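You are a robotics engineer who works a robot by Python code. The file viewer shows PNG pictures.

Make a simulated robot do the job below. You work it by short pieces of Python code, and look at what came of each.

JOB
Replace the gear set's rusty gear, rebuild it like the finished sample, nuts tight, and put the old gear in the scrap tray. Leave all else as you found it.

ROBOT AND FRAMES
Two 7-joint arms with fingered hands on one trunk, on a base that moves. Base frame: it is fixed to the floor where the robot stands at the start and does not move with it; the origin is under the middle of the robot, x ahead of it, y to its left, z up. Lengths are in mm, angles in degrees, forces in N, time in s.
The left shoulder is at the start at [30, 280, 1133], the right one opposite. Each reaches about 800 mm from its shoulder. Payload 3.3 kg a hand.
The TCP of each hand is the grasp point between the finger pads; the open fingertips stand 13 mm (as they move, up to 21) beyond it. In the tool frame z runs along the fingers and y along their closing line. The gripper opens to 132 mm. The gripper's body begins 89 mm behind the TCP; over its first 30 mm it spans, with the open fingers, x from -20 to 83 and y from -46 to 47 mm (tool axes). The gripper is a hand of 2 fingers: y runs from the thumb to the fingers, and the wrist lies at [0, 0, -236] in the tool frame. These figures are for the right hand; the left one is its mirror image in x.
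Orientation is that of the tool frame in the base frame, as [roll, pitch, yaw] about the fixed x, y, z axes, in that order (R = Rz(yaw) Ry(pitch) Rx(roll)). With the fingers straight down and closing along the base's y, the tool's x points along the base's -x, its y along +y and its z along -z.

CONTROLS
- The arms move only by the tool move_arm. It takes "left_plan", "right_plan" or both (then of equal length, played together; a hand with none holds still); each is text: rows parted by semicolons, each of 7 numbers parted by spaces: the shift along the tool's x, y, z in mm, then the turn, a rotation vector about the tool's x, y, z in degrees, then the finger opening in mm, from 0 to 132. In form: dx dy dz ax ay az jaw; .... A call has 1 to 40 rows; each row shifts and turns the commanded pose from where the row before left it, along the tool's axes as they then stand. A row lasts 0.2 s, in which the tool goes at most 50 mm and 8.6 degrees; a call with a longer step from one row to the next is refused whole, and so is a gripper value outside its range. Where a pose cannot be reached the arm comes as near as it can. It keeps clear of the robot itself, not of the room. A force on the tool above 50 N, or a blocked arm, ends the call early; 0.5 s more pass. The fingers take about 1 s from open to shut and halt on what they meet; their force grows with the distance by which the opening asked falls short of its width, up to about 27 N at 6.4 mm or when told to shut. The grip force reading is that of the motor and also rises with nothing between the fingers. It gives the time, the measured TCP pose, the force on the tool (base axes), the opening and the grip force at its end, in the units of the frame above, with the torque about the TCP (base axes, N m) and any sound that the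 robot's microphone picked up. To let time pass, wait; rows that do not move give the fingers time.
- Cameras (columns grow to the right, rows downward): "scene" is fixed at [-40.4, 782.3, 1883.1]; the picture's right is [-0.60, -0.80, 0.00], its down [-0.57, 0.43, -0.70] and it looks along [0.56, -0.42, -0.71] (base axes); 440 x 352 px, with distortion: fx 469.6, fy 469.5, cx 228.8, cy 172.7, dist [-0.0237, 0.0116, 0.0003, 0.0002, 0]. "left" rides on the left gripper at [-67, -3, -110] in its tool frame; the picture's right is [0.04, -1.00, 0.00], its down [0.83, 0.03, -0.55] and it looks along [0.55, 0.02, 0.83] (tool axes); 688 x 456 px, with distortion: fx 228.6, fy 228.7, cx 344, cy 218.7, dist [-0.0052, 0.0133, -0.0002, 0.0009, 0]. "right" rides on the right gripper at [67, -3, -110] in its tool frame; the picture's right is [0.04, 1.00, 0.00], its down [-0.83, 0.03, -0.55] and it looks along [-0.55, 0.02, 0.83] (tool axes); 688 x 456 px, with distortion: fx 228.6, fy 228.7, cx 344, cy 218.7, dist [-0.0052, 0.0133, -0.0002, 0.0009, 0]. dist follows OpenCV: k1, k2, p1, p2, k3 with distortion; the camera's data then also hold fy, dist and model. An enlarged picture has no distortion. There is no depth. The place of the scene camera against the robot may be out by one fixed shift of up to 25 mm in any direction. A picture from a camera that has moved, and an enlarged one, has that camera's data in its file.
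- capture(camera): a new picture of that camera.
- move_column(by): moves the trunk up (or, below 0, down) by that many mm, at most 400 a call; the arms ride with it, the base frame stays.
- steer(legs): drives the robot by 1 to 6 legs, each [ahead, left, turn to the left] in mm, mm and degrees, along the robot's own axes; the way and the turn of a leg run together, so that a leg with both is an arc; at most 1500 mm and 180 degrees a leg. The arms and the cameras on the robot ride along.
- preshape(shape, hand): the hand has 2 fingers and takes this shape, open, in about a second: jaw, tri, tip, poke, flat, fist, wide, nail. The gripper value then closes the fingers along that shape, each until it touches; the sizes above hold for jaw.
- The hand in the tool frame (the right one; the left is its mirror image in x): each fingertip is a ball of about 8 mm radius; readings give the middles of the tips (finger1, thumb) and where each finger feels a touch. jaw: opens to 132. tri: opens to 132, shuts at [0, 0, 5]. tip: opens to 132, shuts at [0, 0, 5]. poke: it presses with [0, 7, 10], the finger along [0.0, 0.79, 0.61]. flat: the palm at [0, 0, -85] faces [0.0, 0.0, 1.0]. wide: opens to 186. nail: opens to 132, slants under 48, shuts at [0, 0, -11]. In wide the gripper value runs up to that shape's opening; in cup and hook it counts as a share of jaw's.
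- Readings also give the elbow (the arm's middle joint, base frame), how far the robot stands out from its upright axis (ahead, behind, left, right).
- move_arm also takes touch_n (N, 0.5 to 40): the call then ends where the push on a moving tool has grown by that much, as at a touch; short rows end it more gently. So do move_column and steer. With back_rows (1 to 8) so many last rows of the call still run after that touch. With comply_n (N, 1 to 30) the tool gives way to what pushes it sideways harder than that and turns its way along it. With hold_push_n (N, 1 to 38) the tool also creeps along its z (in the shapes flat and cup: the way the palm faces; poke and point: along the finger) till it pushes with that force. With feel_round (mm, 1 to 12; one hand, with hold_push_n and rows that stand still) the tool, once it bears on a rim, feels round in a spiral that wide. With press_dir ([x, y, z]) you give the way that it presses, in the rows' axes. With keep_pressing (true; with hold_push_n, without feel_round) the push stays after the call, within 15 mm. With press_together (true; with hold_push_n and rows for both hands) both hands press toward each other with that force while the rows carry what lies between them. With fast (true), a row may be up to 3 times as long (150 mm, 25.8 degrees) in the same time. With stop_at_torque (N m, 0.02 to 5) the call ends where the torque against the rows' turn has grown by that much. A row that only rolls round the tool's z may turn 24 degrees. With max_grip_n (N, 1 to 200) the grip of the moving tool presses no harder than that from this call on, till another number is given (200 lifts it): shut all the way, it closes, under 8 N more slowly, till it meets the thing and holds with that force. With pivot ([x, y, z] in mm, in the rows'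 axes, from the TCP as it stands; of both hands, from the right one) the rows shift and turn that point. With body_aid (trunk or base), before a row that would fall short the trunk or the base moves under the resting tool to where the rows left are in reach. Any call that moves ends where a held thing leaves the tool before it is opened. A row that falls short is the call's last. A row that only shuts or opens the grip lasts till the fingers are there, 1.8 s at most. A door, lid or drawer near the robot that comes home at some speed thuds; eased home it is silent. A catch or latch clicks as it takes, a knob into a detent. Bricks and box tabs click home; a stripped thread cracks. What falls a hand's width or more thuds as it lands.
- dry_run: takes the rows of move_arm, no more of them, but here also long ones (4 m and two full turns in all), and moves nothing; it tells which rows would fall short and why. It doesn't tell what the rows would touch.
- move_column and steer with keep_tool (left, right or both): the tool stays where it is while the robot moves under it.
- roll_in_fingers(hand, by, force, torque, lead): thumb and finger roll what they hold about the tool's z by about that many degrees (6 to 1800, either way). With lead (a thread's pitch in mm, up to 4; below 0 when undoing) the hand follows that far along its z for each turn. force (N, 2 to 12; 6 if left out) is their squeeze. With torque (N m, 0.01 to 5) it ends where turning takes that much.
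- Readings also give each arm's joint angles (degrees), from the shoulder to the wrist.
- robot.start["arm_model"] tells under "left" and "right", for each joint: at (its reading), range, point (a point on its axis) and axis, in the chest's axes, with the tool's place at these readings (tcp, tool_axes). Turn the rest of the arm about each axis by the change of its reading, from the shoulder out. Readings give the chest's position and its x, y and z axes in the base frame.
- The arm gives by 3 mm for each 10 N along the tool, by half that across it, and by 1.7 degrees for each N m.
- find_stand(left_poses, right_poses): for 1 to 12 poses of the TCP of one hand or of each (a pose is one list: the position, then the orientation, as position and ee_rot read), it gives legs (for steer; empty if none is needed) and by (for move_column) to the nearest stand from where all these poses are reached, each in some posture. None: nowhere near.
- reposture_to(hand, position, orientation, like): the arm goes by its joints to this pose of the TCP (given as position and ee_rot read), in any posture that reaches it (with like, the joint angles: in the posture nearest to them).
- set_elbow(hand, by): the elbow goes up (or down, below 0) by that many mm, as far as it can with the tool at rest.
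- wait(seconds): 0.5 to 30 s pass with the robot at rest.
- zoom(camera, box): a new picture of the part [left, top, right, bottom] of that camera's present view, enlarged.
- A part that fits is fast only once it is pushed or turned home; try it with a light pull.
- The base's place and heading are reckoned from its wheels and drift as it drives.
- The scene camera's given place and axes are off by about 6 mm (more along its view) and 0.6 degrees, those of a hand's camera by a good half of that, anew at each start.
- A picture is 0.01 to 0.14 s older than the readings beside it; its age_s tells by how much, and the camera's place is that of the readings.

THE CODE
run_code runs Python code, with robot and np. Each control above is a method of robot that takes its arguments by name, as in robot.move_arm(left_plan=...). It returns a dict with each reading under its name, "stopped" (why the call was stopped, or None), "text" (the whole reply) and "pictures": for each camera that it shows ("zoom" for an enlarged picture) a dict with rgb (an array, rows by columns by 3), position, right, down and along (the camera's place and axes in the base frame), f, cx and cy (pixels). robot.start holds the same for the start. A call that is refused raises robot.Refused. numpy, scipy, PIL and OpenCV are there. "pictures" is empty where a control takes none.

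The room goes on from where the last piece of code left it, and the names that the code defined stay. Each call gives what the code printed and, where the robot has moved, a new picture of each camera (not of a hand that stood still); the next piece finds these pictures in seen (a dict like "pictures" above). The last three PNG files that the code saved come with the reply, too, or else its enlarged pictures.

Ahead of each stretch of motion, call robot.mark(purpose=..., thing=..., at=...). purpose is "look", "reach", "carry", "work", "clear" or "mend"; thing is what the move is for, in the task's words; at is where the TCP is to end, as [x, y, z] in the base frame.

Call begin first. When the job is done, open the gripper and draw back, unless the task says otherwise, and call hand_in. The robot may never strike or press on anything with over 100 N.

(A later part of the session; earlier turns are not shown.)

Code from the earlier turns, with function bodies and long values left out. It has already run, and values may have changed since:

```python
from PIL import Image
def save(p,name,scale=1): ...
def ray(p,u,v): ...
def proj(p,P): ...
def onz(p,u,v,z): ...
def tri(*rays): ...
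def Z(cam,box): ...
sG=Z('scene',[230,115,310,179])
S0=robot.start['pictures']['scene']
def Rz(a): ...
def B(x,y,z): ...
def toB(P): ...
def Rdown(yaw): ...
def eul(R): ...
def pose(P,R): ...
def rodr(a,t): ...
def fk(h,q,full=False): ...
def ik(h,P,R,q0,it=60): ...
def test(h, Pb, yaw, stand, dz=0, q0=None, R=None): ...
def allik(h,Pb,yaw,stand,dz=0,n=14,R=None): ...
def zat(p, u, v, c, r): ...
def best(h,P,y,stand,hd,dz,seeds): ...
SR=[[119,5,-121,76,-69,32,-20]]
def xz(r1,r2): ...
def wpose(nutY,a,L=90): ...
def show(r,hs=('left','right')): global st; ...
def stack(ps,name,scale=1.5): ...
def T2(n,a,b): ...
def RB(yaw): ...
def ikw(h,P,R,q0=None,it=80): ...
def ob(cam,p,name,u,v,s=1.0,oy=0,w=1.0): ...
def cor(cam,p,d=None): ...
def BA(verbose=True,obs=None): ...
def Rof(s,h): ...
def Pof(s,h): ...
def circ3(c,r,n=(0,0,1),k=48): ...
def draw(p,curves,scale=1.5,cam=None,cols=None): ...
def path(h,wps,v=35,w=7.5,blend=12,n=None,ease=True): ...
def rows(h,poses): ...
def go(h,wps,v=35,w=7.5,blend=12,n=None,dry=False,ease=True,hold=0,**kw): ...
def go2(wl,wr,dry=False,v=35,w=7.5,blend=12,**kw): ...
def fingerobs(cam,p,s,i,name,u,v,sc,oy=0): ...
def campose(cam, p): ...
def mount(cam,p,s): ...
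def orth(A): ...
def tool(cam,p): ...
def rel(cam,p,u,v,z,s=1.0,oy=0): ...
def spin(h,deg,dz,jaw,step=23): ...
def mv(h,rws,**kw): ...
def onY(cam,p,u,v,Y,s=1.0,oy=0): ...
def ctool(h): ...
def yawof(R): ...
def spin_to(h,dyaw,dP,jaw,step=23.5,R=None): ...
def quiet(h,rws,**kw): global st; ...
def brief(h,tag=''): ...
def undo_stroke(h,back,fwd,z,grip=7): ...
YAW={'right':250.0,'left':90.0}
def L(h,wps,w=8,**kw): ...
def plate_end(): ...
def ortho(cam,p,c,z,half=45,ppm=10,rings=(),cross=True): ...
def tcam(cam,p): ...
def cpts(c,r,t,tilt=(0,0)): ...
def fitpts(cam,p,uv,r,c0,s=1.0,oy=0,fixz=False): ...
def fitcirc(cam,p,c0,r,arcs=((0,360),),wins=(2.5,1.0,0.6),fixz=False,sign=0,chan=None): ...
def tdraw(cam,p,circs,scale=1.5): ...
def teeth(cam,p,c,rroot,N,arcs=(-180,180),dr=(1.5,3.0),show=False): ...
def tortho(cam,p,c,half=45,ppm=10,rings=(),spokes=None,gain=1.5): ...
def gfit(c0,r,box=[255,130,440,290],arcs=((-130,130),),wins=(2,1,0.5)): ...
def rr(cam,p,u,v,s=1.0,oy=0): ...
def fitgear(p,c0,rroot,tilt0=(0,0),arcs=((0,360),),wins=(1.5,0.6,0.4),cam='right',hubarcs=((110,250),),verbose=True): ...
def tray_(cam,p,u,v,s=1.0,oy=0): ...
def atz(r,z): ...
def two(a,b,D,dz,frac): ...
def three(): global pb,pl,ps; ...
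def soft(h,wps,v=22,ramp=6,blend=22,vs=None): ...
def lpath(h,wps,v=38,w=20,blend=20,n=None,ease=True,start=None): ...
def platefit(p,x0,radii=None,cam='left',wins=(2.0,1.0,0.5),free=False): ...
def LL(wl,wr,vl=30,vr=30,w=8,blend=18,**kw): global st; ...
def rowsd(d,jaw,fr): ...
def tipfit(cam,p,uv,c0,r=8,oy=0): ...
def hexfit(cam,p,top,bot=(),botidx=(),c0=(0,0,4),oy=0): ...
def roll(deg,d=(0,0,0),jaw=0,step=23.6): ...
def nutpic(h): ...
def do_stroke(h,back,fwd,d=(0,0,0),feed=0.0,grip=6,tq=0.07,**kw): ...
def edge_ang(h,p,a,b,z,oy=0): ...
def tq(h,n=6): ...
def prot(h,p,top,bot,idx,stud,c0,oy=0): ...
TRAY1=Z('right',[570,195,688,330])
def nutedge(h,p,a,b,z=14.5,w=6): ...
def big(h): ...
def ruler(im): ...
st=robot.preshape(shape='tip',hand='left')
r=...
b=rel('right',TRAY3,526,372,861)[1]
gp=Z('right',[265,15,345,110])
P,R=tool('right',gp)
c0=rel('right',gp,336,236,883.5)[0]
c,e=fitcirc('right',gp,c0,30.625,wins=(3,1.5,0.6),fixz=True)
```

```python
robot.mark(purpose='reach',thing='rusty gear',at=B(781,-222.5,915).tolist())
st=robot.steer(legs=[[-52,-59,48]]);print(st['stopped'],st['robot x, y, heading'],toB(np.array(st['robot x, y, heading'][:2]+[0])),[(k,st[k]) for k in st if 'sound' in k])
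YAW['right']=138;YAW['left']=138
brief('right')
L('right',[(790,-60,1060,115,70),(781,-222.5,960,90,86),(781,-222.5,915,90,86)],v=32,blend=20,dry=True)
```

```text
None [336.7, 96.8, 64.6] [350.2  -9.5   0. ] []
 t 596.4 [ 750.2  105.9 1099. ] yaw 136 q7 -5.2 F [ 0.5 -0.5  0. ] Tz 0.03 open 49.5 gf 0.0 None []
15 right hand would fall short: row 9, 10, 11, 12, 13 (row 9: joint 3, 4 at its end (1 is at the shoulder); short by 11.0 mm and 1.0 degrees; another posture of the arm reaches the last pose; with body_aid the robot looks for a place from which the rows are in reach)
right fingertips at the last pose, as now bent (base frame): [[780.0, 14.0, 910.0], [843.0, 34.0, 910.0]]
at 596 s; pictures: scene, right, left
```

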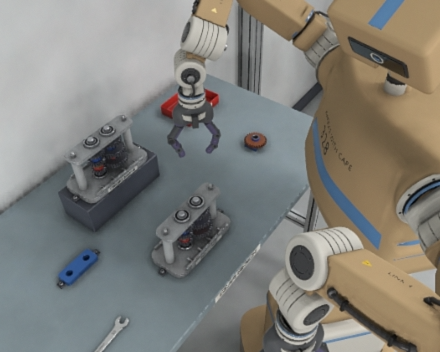

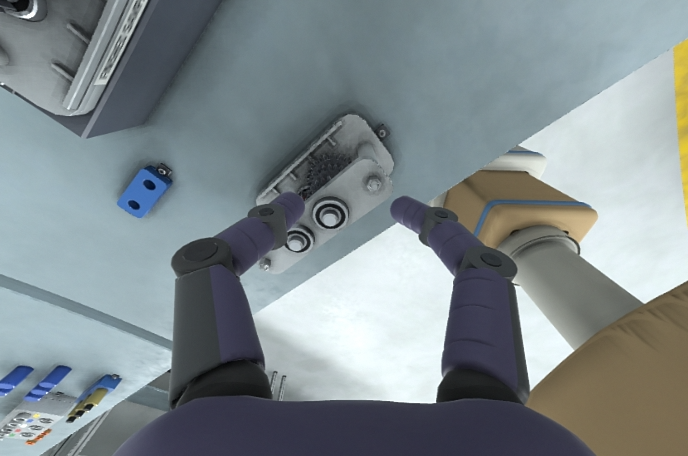

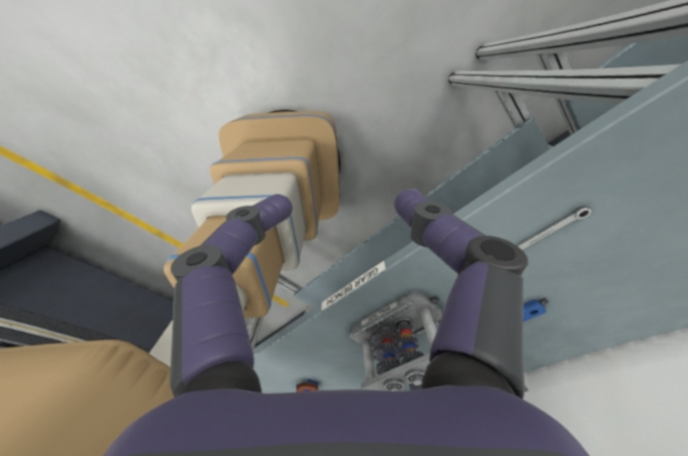

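```python
way=[(800,10,1050,122,66),(830,-120,960,102,80),(786,-218,925,90,86),(781,-222.5,910,90,86)]
L('right',way,v=32,blend=24,dry=True)
L('right',way+[(781,-222.5,881,90,80),(790,-222.5,935,90,80),(1062,-235,935,90,80),(1062,-235,877,90,80)],v=45,blend=10,dry=True)
```

```text
15 every row is in reach
right fingertips at the last pose, as now bent (base frame): [[780.0, 14.0, 905.0], [843.0, 34.0, 905.0]]
20 every row is in reach
right fingertips at the last pose, as now bent (base frame): [[1052.0, 88.0, 872.0], [1115.0, 108.0, 872.0]]
at 596 s; pictures: scene
```

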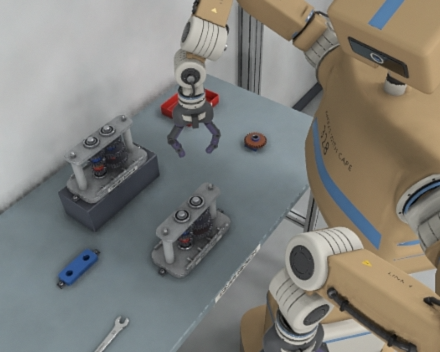

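```python
r=L('right',way,v=30,blend=24)
gp=Z('right',[265,115,425,255])
P,R=tool('right',gp);c0=R.T@(B(781.1,-220.5,883.5)-P);print(c0)
c,e=fitcirc('right',gp,c0,30.625,arcs=((-140,140),),wins=(5,3,1.5,0.6,0.4));print(c,e,toB(P+R@c))
Image.fromarray(tortho('right',gp,c,45,8,[30.625],(27,0,30,42))).save('a.png')
zg=Z('scene',[145,178,240,282]);zs=Z('scene',[58,108,165,215])
save(np.hstack([zg['rgb'],zs['rgb']]),'b.png',1.6)
```

```text
t 600.6 [ 781.  -220.3  910.1] yaw 90 q7 -12.2 F [ 0.   0.1 -0.1] Tz -0.03 open 84.9 gf 0.0 None []
[ 0.1  0.2 26.6]
[ 4.3  2.8 26.2] 0.09 [ 778.4 -224.7  883.9]
at 601 s; pictures: scene, right, a.png, b.png
```

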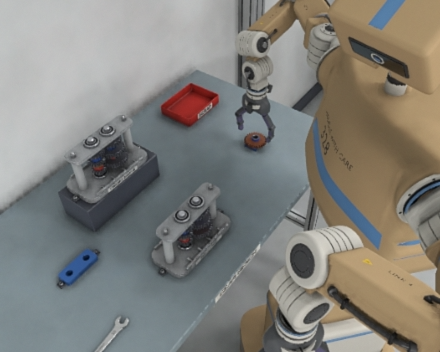

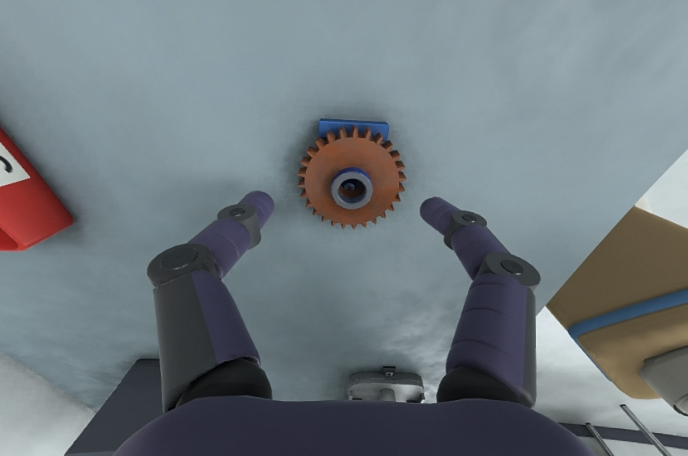

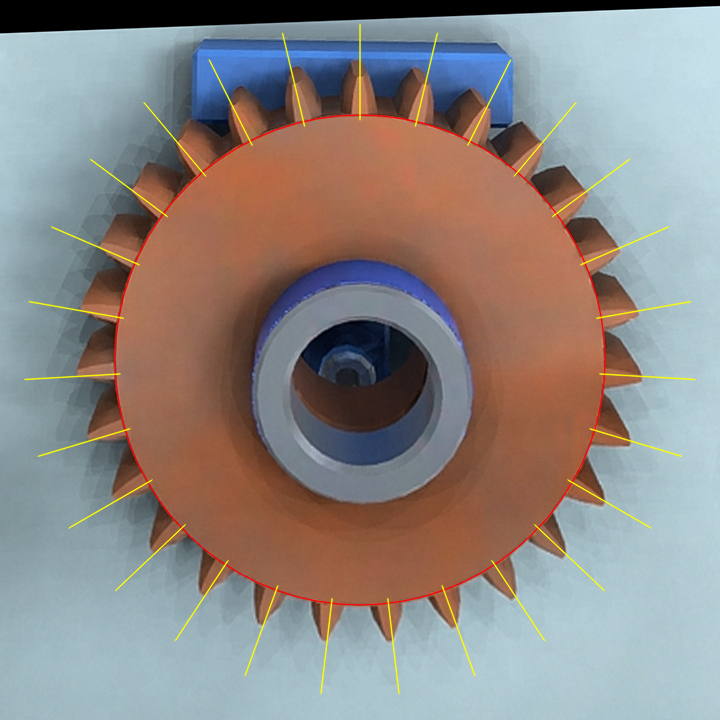

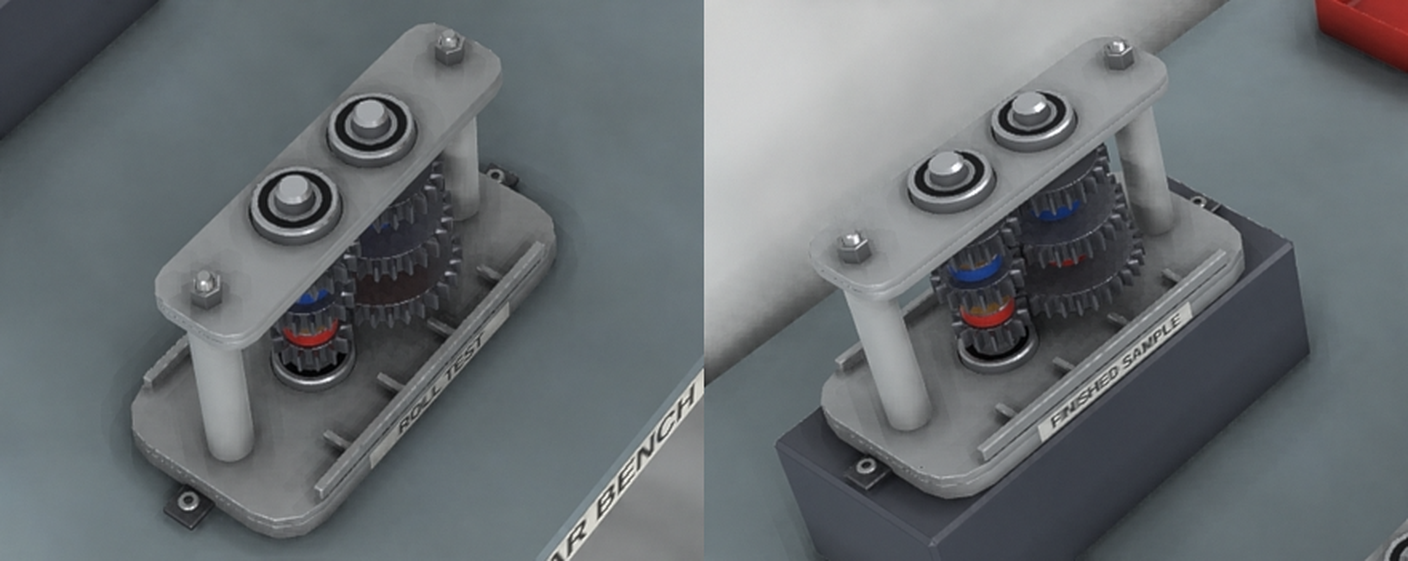

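```python
robot.mark(purpose='reach',thing='rusty gear',at=B(778.6,-226,880.5).tolist())
r=quiet('right',rowsd([5.2,2.6,29.3],83,[(.25,.1),(.4,.22),(.3,.25),(.05,.22),(0,.14),(0,.07)]),touch_n=4);brief('right')
gp,c=gfit([-1.1,0.2,-3.2],30.625,box=[245,125,450,300])
Image.fromarray(tortho('right',gp,c,50,8,[30.625],(27,0,30,42))).save('a.png')
```

```text
t 602.5 [ 777.9 -227.4  879.6] yaw 90 q7 -18.7 F [ 0.2  0.7 -0.6] Tz 0.0 open 84.5 gf 0.0 None []
   gear in hand [-2.11, -2.03, -2.49] 0.1
at 603 s; pictures: scene, right, a.png
```

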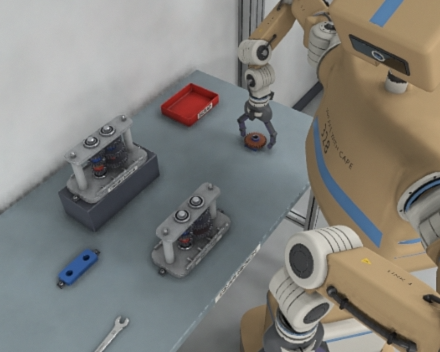

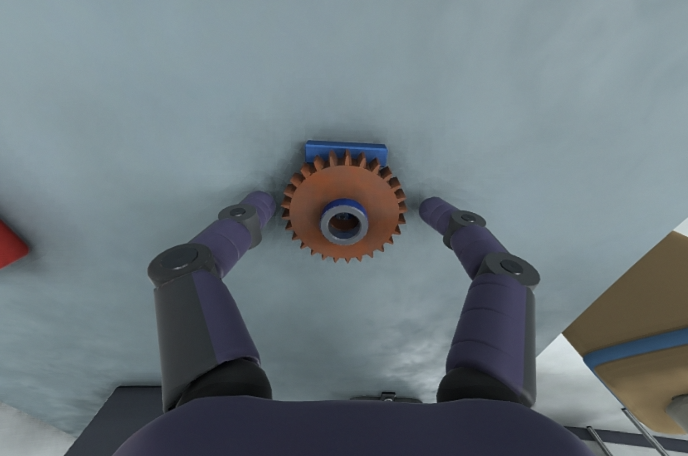

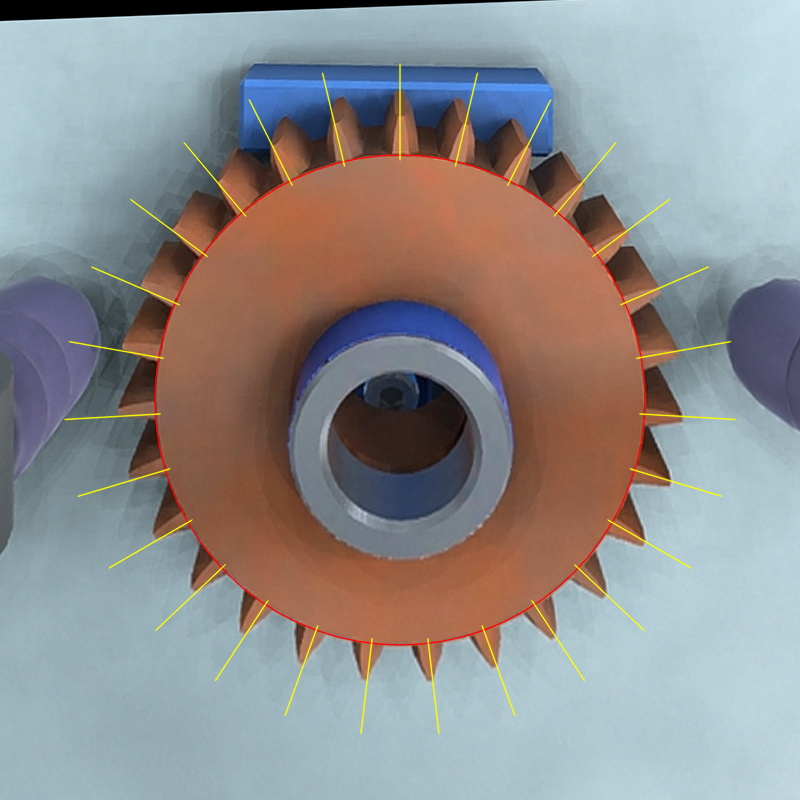

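```python
r=quiet('right',['-0.8 -1.9 0.7 0 0 0 80','0 0 0 0 0 0 0','0 0 0 0 0 0 0'],max_grip_n=200);brief('right')
gp=Z('right',[245,125,450,300]);x=fitgear(gp,[-1.1,0.2,-3.2],30.625,arcs=((-130,130),),wins=(2.5,1,0.5,0.4))
robot.mark(purpose='carry',thing='rusty gear',at=B(1062,-240,878).tolist())
r=quiet('right',['0 0 -1 0 0 0 0','0 0 -2 0 0 0 0','0 0 -3 0 0 0 0','0 0 -3 0 0 0 0','0 0 -3 0 0 0 0','0 0 -2 0 0 0 0']);brief('right')
gp=Z('right',[245,125,450,300]);x=fitgear(gp,x[:3],30.625,arcs=((-130,130),),wins=(2.5,1,0.5,0.4));Image.fromarray(gp['rgb']).save('a.png')
```

```text
t 605.1 [ 780.5 -227.8  879.9] yaw 90 q7 -19.0 F [ 0.6 -0.8 -0.9] Tz 0.03 open 62.2 gf 26.4 [[0.6, 36.4, 4.6], [0.4, -34.7, 3.8]] []
   pose [-1.64, 0.26, -3.72, -0.21, -0.88] 0.07
 t 606.6 [ 780.6 -226.5  895.6] yaw 90 q7 -16.3 F [-1.1 -0.1 -2.8] Tz -0.03 open 62.2 gf 26.9 [[0.2, 35.9, 4.9], [0.0, -35.4, 4.0]] []
   pose [-1.72, 0.29, -3.62, -0.28, 0.8] 0.08
at 607 s; pictures: scene, right, a.png
```

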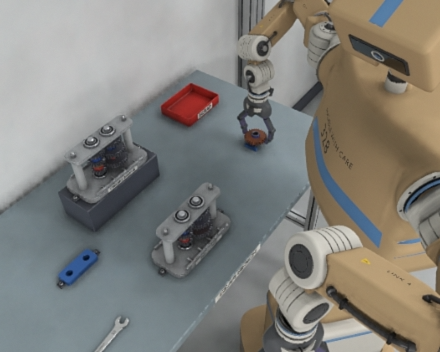

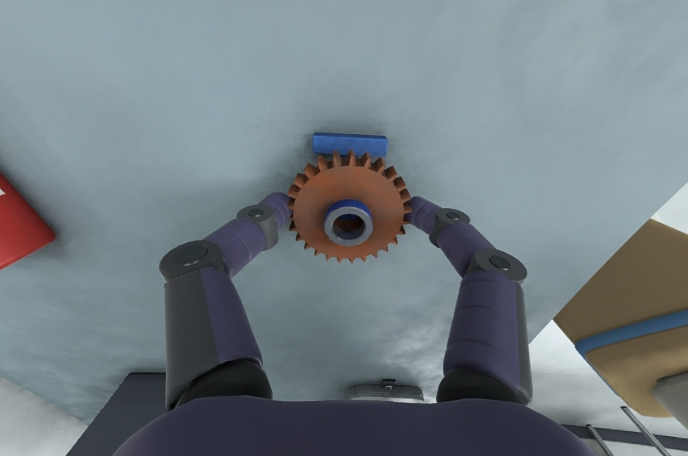

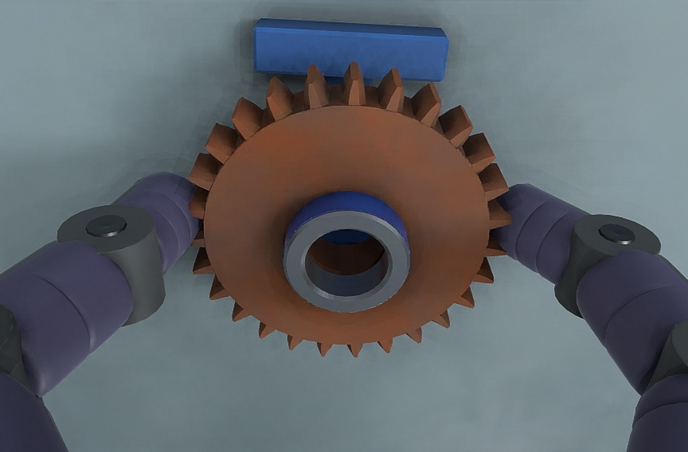

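```python
way=[(800,-228,928,85,0),(1064,-252,930,0,0)]
L('right',way+[(1064,-252,877,0,0)],v=30,blend=16,dry=True)
r=L('right',way,v=16,w=6,blend=16,ease=5)
gp=Z('right',[245,125,450,300]);x=fitgear(gp,x[:3],30.625,arcs=((-130,130),),wins=(2.5,1,0.5,0.4))
pT=robot.capture(camera='right')['pictures']['right']
im=tortho('right',Z('right',[190,40,500,300]),[0,0,930-895],110,4,gain=1.1);Image.fromarray(im).save('a.png')
```

```text
16 every row is in reach
right fingertips at the last pose, as now bent (base frame): [[1079.0, 118.0, 870.0], [1103.0, 43.0, 871.0]]
 t 612.6 [1062.8 -253.9  928.8] yaw -0 q7 17.2 F [-0.3 -0.4 -3.1] Tz 0.01 open 61.8 gf 26.9 [[0.6, 36.4, 4.9], [-0.4, -34.8, 4.4]] []
   pose [-1.77, 0.24, -3.31, -0.33, 1.63] 0.08
at 613 s; pictures: scene, right, a.png
```

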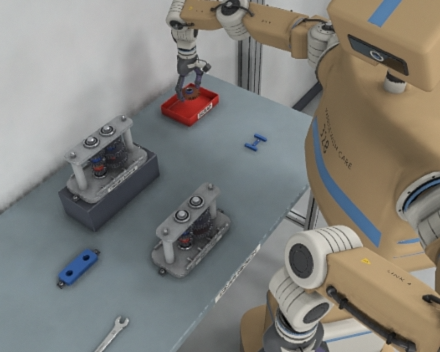

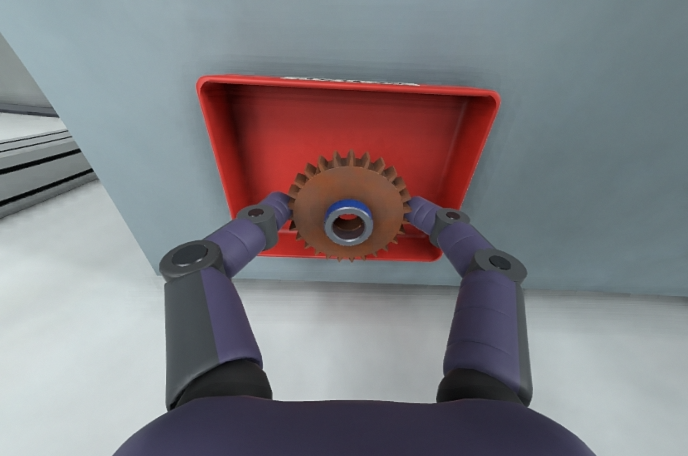

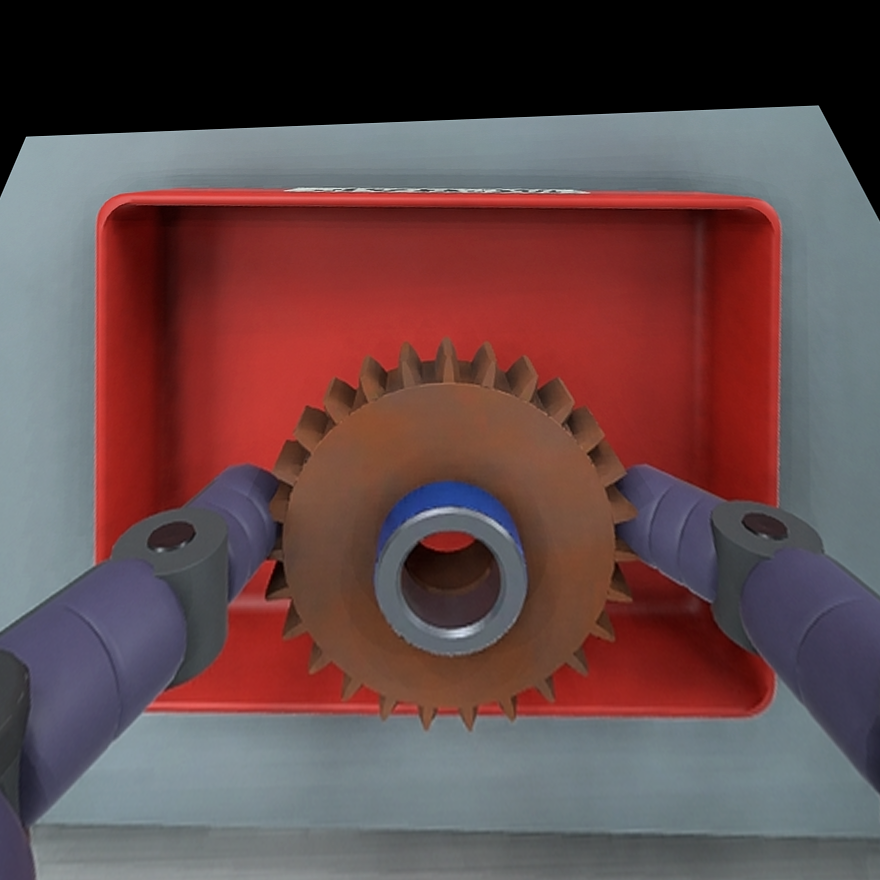

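```python
r=quiet('right',['-0.5 0 3 0 0 0 0','-0.5 0 7 0 0 0 0','-0.5 0 10 0 0 0 0','0 0 10 0 0 0 0','0 0 8 0 0 0 0','0 0 5 0 0 0 0'])
brief('right')
if not r['stopped']:
    r=quiet('right',['0 0 2 0 0 0 0']*2+['0 0 1.5 0 0 0 0']*5,touch_n=3);brief('right')
```

```text
t 614.2 [1065.  -252.3  885.1] yaw 0 q7 24.0 F [ 0.2 -0.1 -3.7] Tz -0.02 open 61.8 gf 27.1 [[-0.2, 36.5, 5.3], [-0.2, -35.1, 4.3]] []
STOP stopped in row 7 (right hand): the force on the tool changed by as much as was asked; the commanded pose now lies on the row's line, as far along as the tool got
 t 616.1 [1065.5 -251.4  876.9] yaw 0 q7 26.6 F [ 0.4 -0.  -2.1] Tz 0.02 open 61.8 gf 26.6 [[-0.2, 35.7, 5.0], [-0.4, -35.0, 4.4]] []
at 616 s; pictures: scene, right
```

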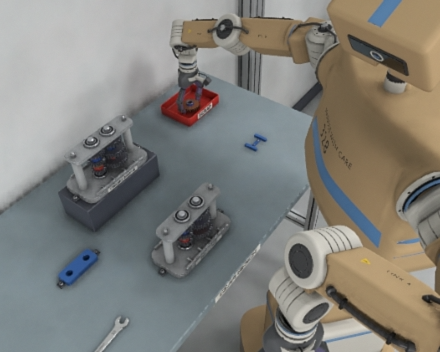

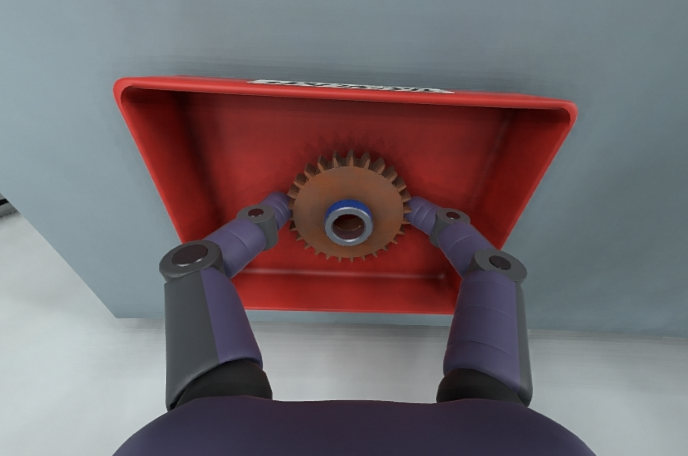

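```python
robot.mark(purpose='clear',thing='rusty gear',at=B(900,-250,1030).tolist())
r=quiet('right',['0 0 -0.7 0 0 0 66','0 0 0 0 0 0 80']);brief('right');YAW['right']=0
r=L('right',[(1065,-251.5,950,0,80),(900,-250,1030,0,100)],v=28,blend=20)
zt=Z('right',[280,190,420,310]);zl=Z('left',[335,285,455,395]);stack([zt,zl],'a.png',1.0)
zg=Z('scene',[160,200,225,265]);zs=Z('scene',[72,122,137,187])
save(np.hstack([zg['rgb'],zs['rgb']]),'b.png',1.6)
save(np.hstack([sG['rgb'],S0['rgb']]),'c.png',1.6)
```

```text
t 617.2 [1065.2 -250.1  878.8] yaw -0 q7 26.9 F [0.4 0.7 0.3] Tz 0.02 open 79.1 gf 0.1 None []
 t 619.9 [ 981.7 -252.1  988.9] yaw -0 q7 39.6 F [0.1 0.4 0.6] Tz 0.0 open 88.7 gf 0.0 None []
Traceback (most recent call last):
  File "code224", line 7, in <module>
    save(np.hstack([sG['rgb'],S0['rgb']]),'c.png',1.6)
         ~~~~~~~~~^^^^^^^^^^^^^^^^^^^^^^^
ValueError: all the input array dimensions except for the concatenation axis must match exactly, but along dimension 0, the array at index 0 has size 351 and the array at index 1 has size 352
at 620 s; pictures: scene, right, a.png, b.png
```

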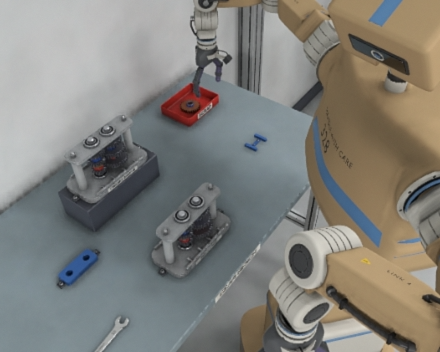

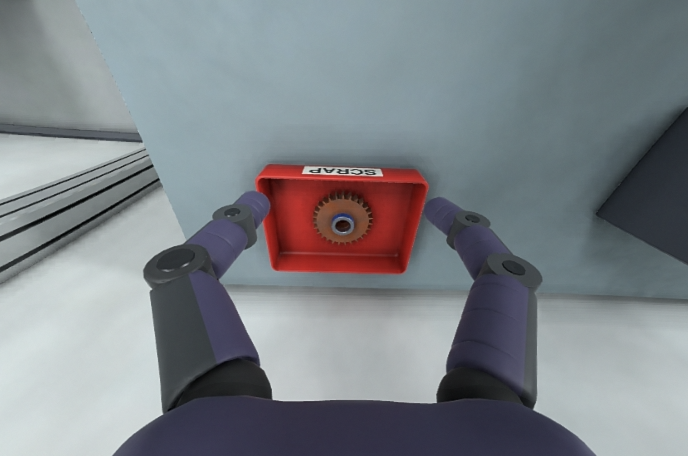

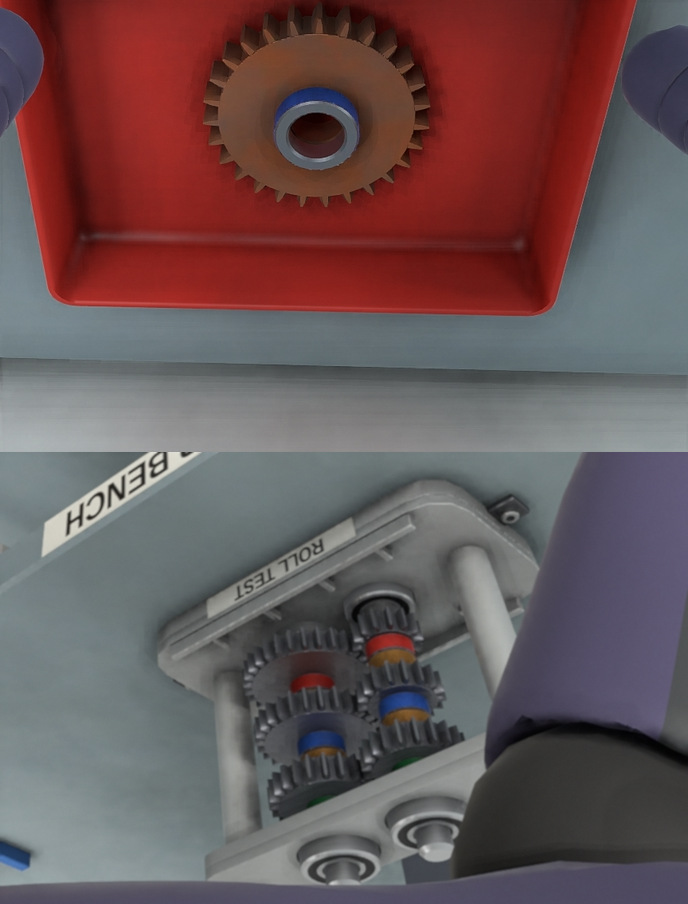

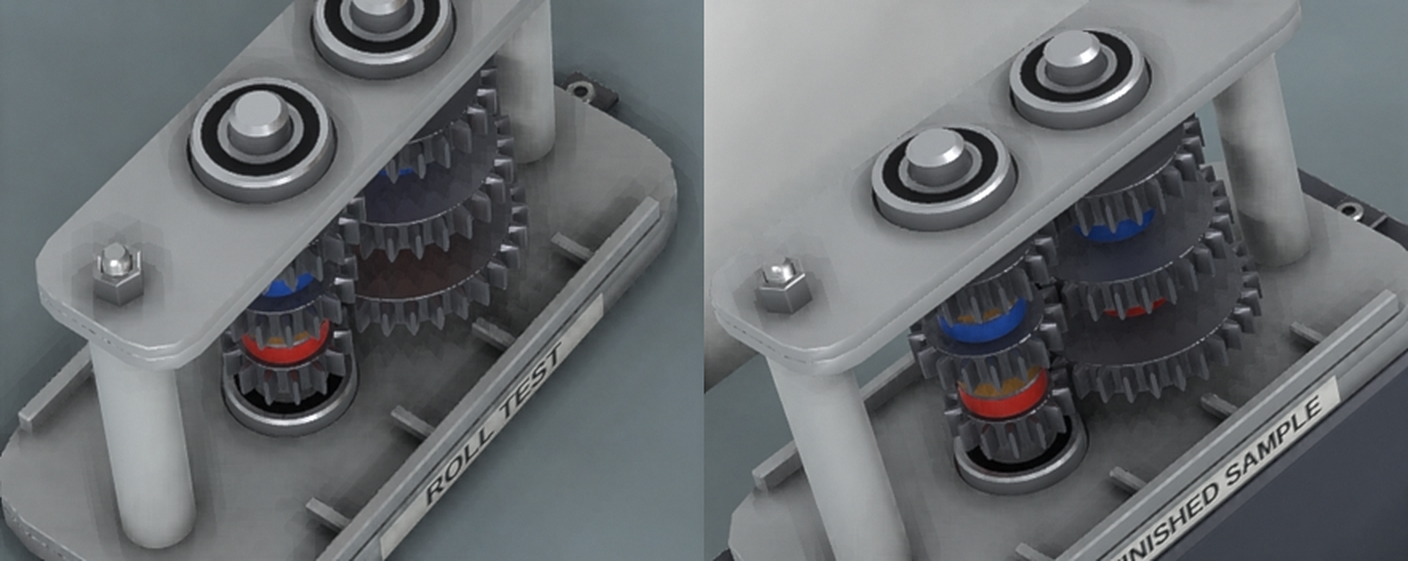

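```python
print(r['text'][-600:])
now=robot.capture(camera='scene')['pictures']['scene']
save(np.hstack([S0['rgb'],now['rgb']]),'a.png',1.7)
print(st['left_opening'],st['right_opening'])
```

```text
5.0], [-0.8, -54.1, 3.6]]
right_joint angles: [129.5, 87.1, -133.9, 80.0, -85.1, 2.5, 39.6]
right_elbow: [876.0, -94.6, 1315.2]
right hand out of reach, approached as far as the arm can: row 7 (row 7: joint 3, 5 at its end (1 is at the shoulder); short by 4.0 mm and 0.0 degrees)
right joints allow a turn about the tool's z of: [130.0, -210.0]
trunk travel left (down, up): [-586.0, 175.0]
robot x, y, heading: [336.6, 96.8, 64.6]
stands out: [366.0, 312.0, 566.0, 690.0]
chest position: [336.2, 99.1, 1304.5]
chest axes: [[0.4293, 0.9031, -0.0085], [-0.9032, 0.4293, 0.001], [0.0046, 0.0073, 1.0]]
59.7 88.7
at 620 s; pictures: a.png
```

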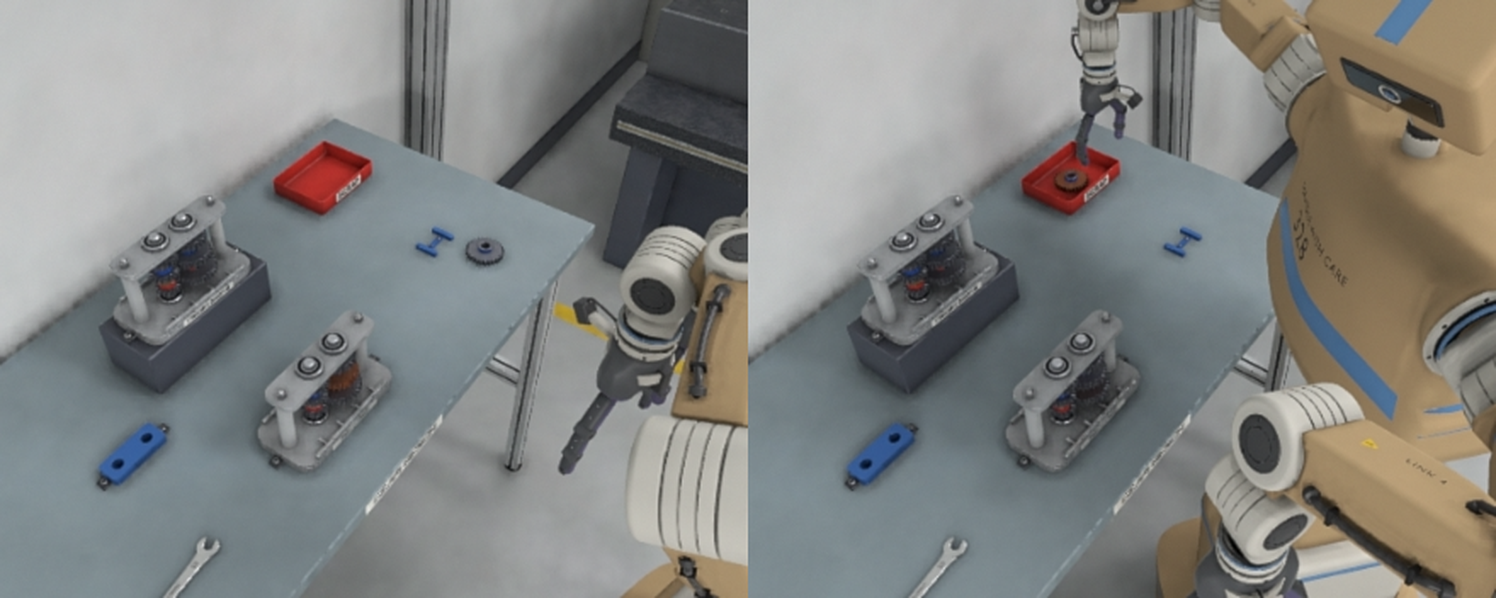

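Request:
hand_in()

```text
Handed in.
```

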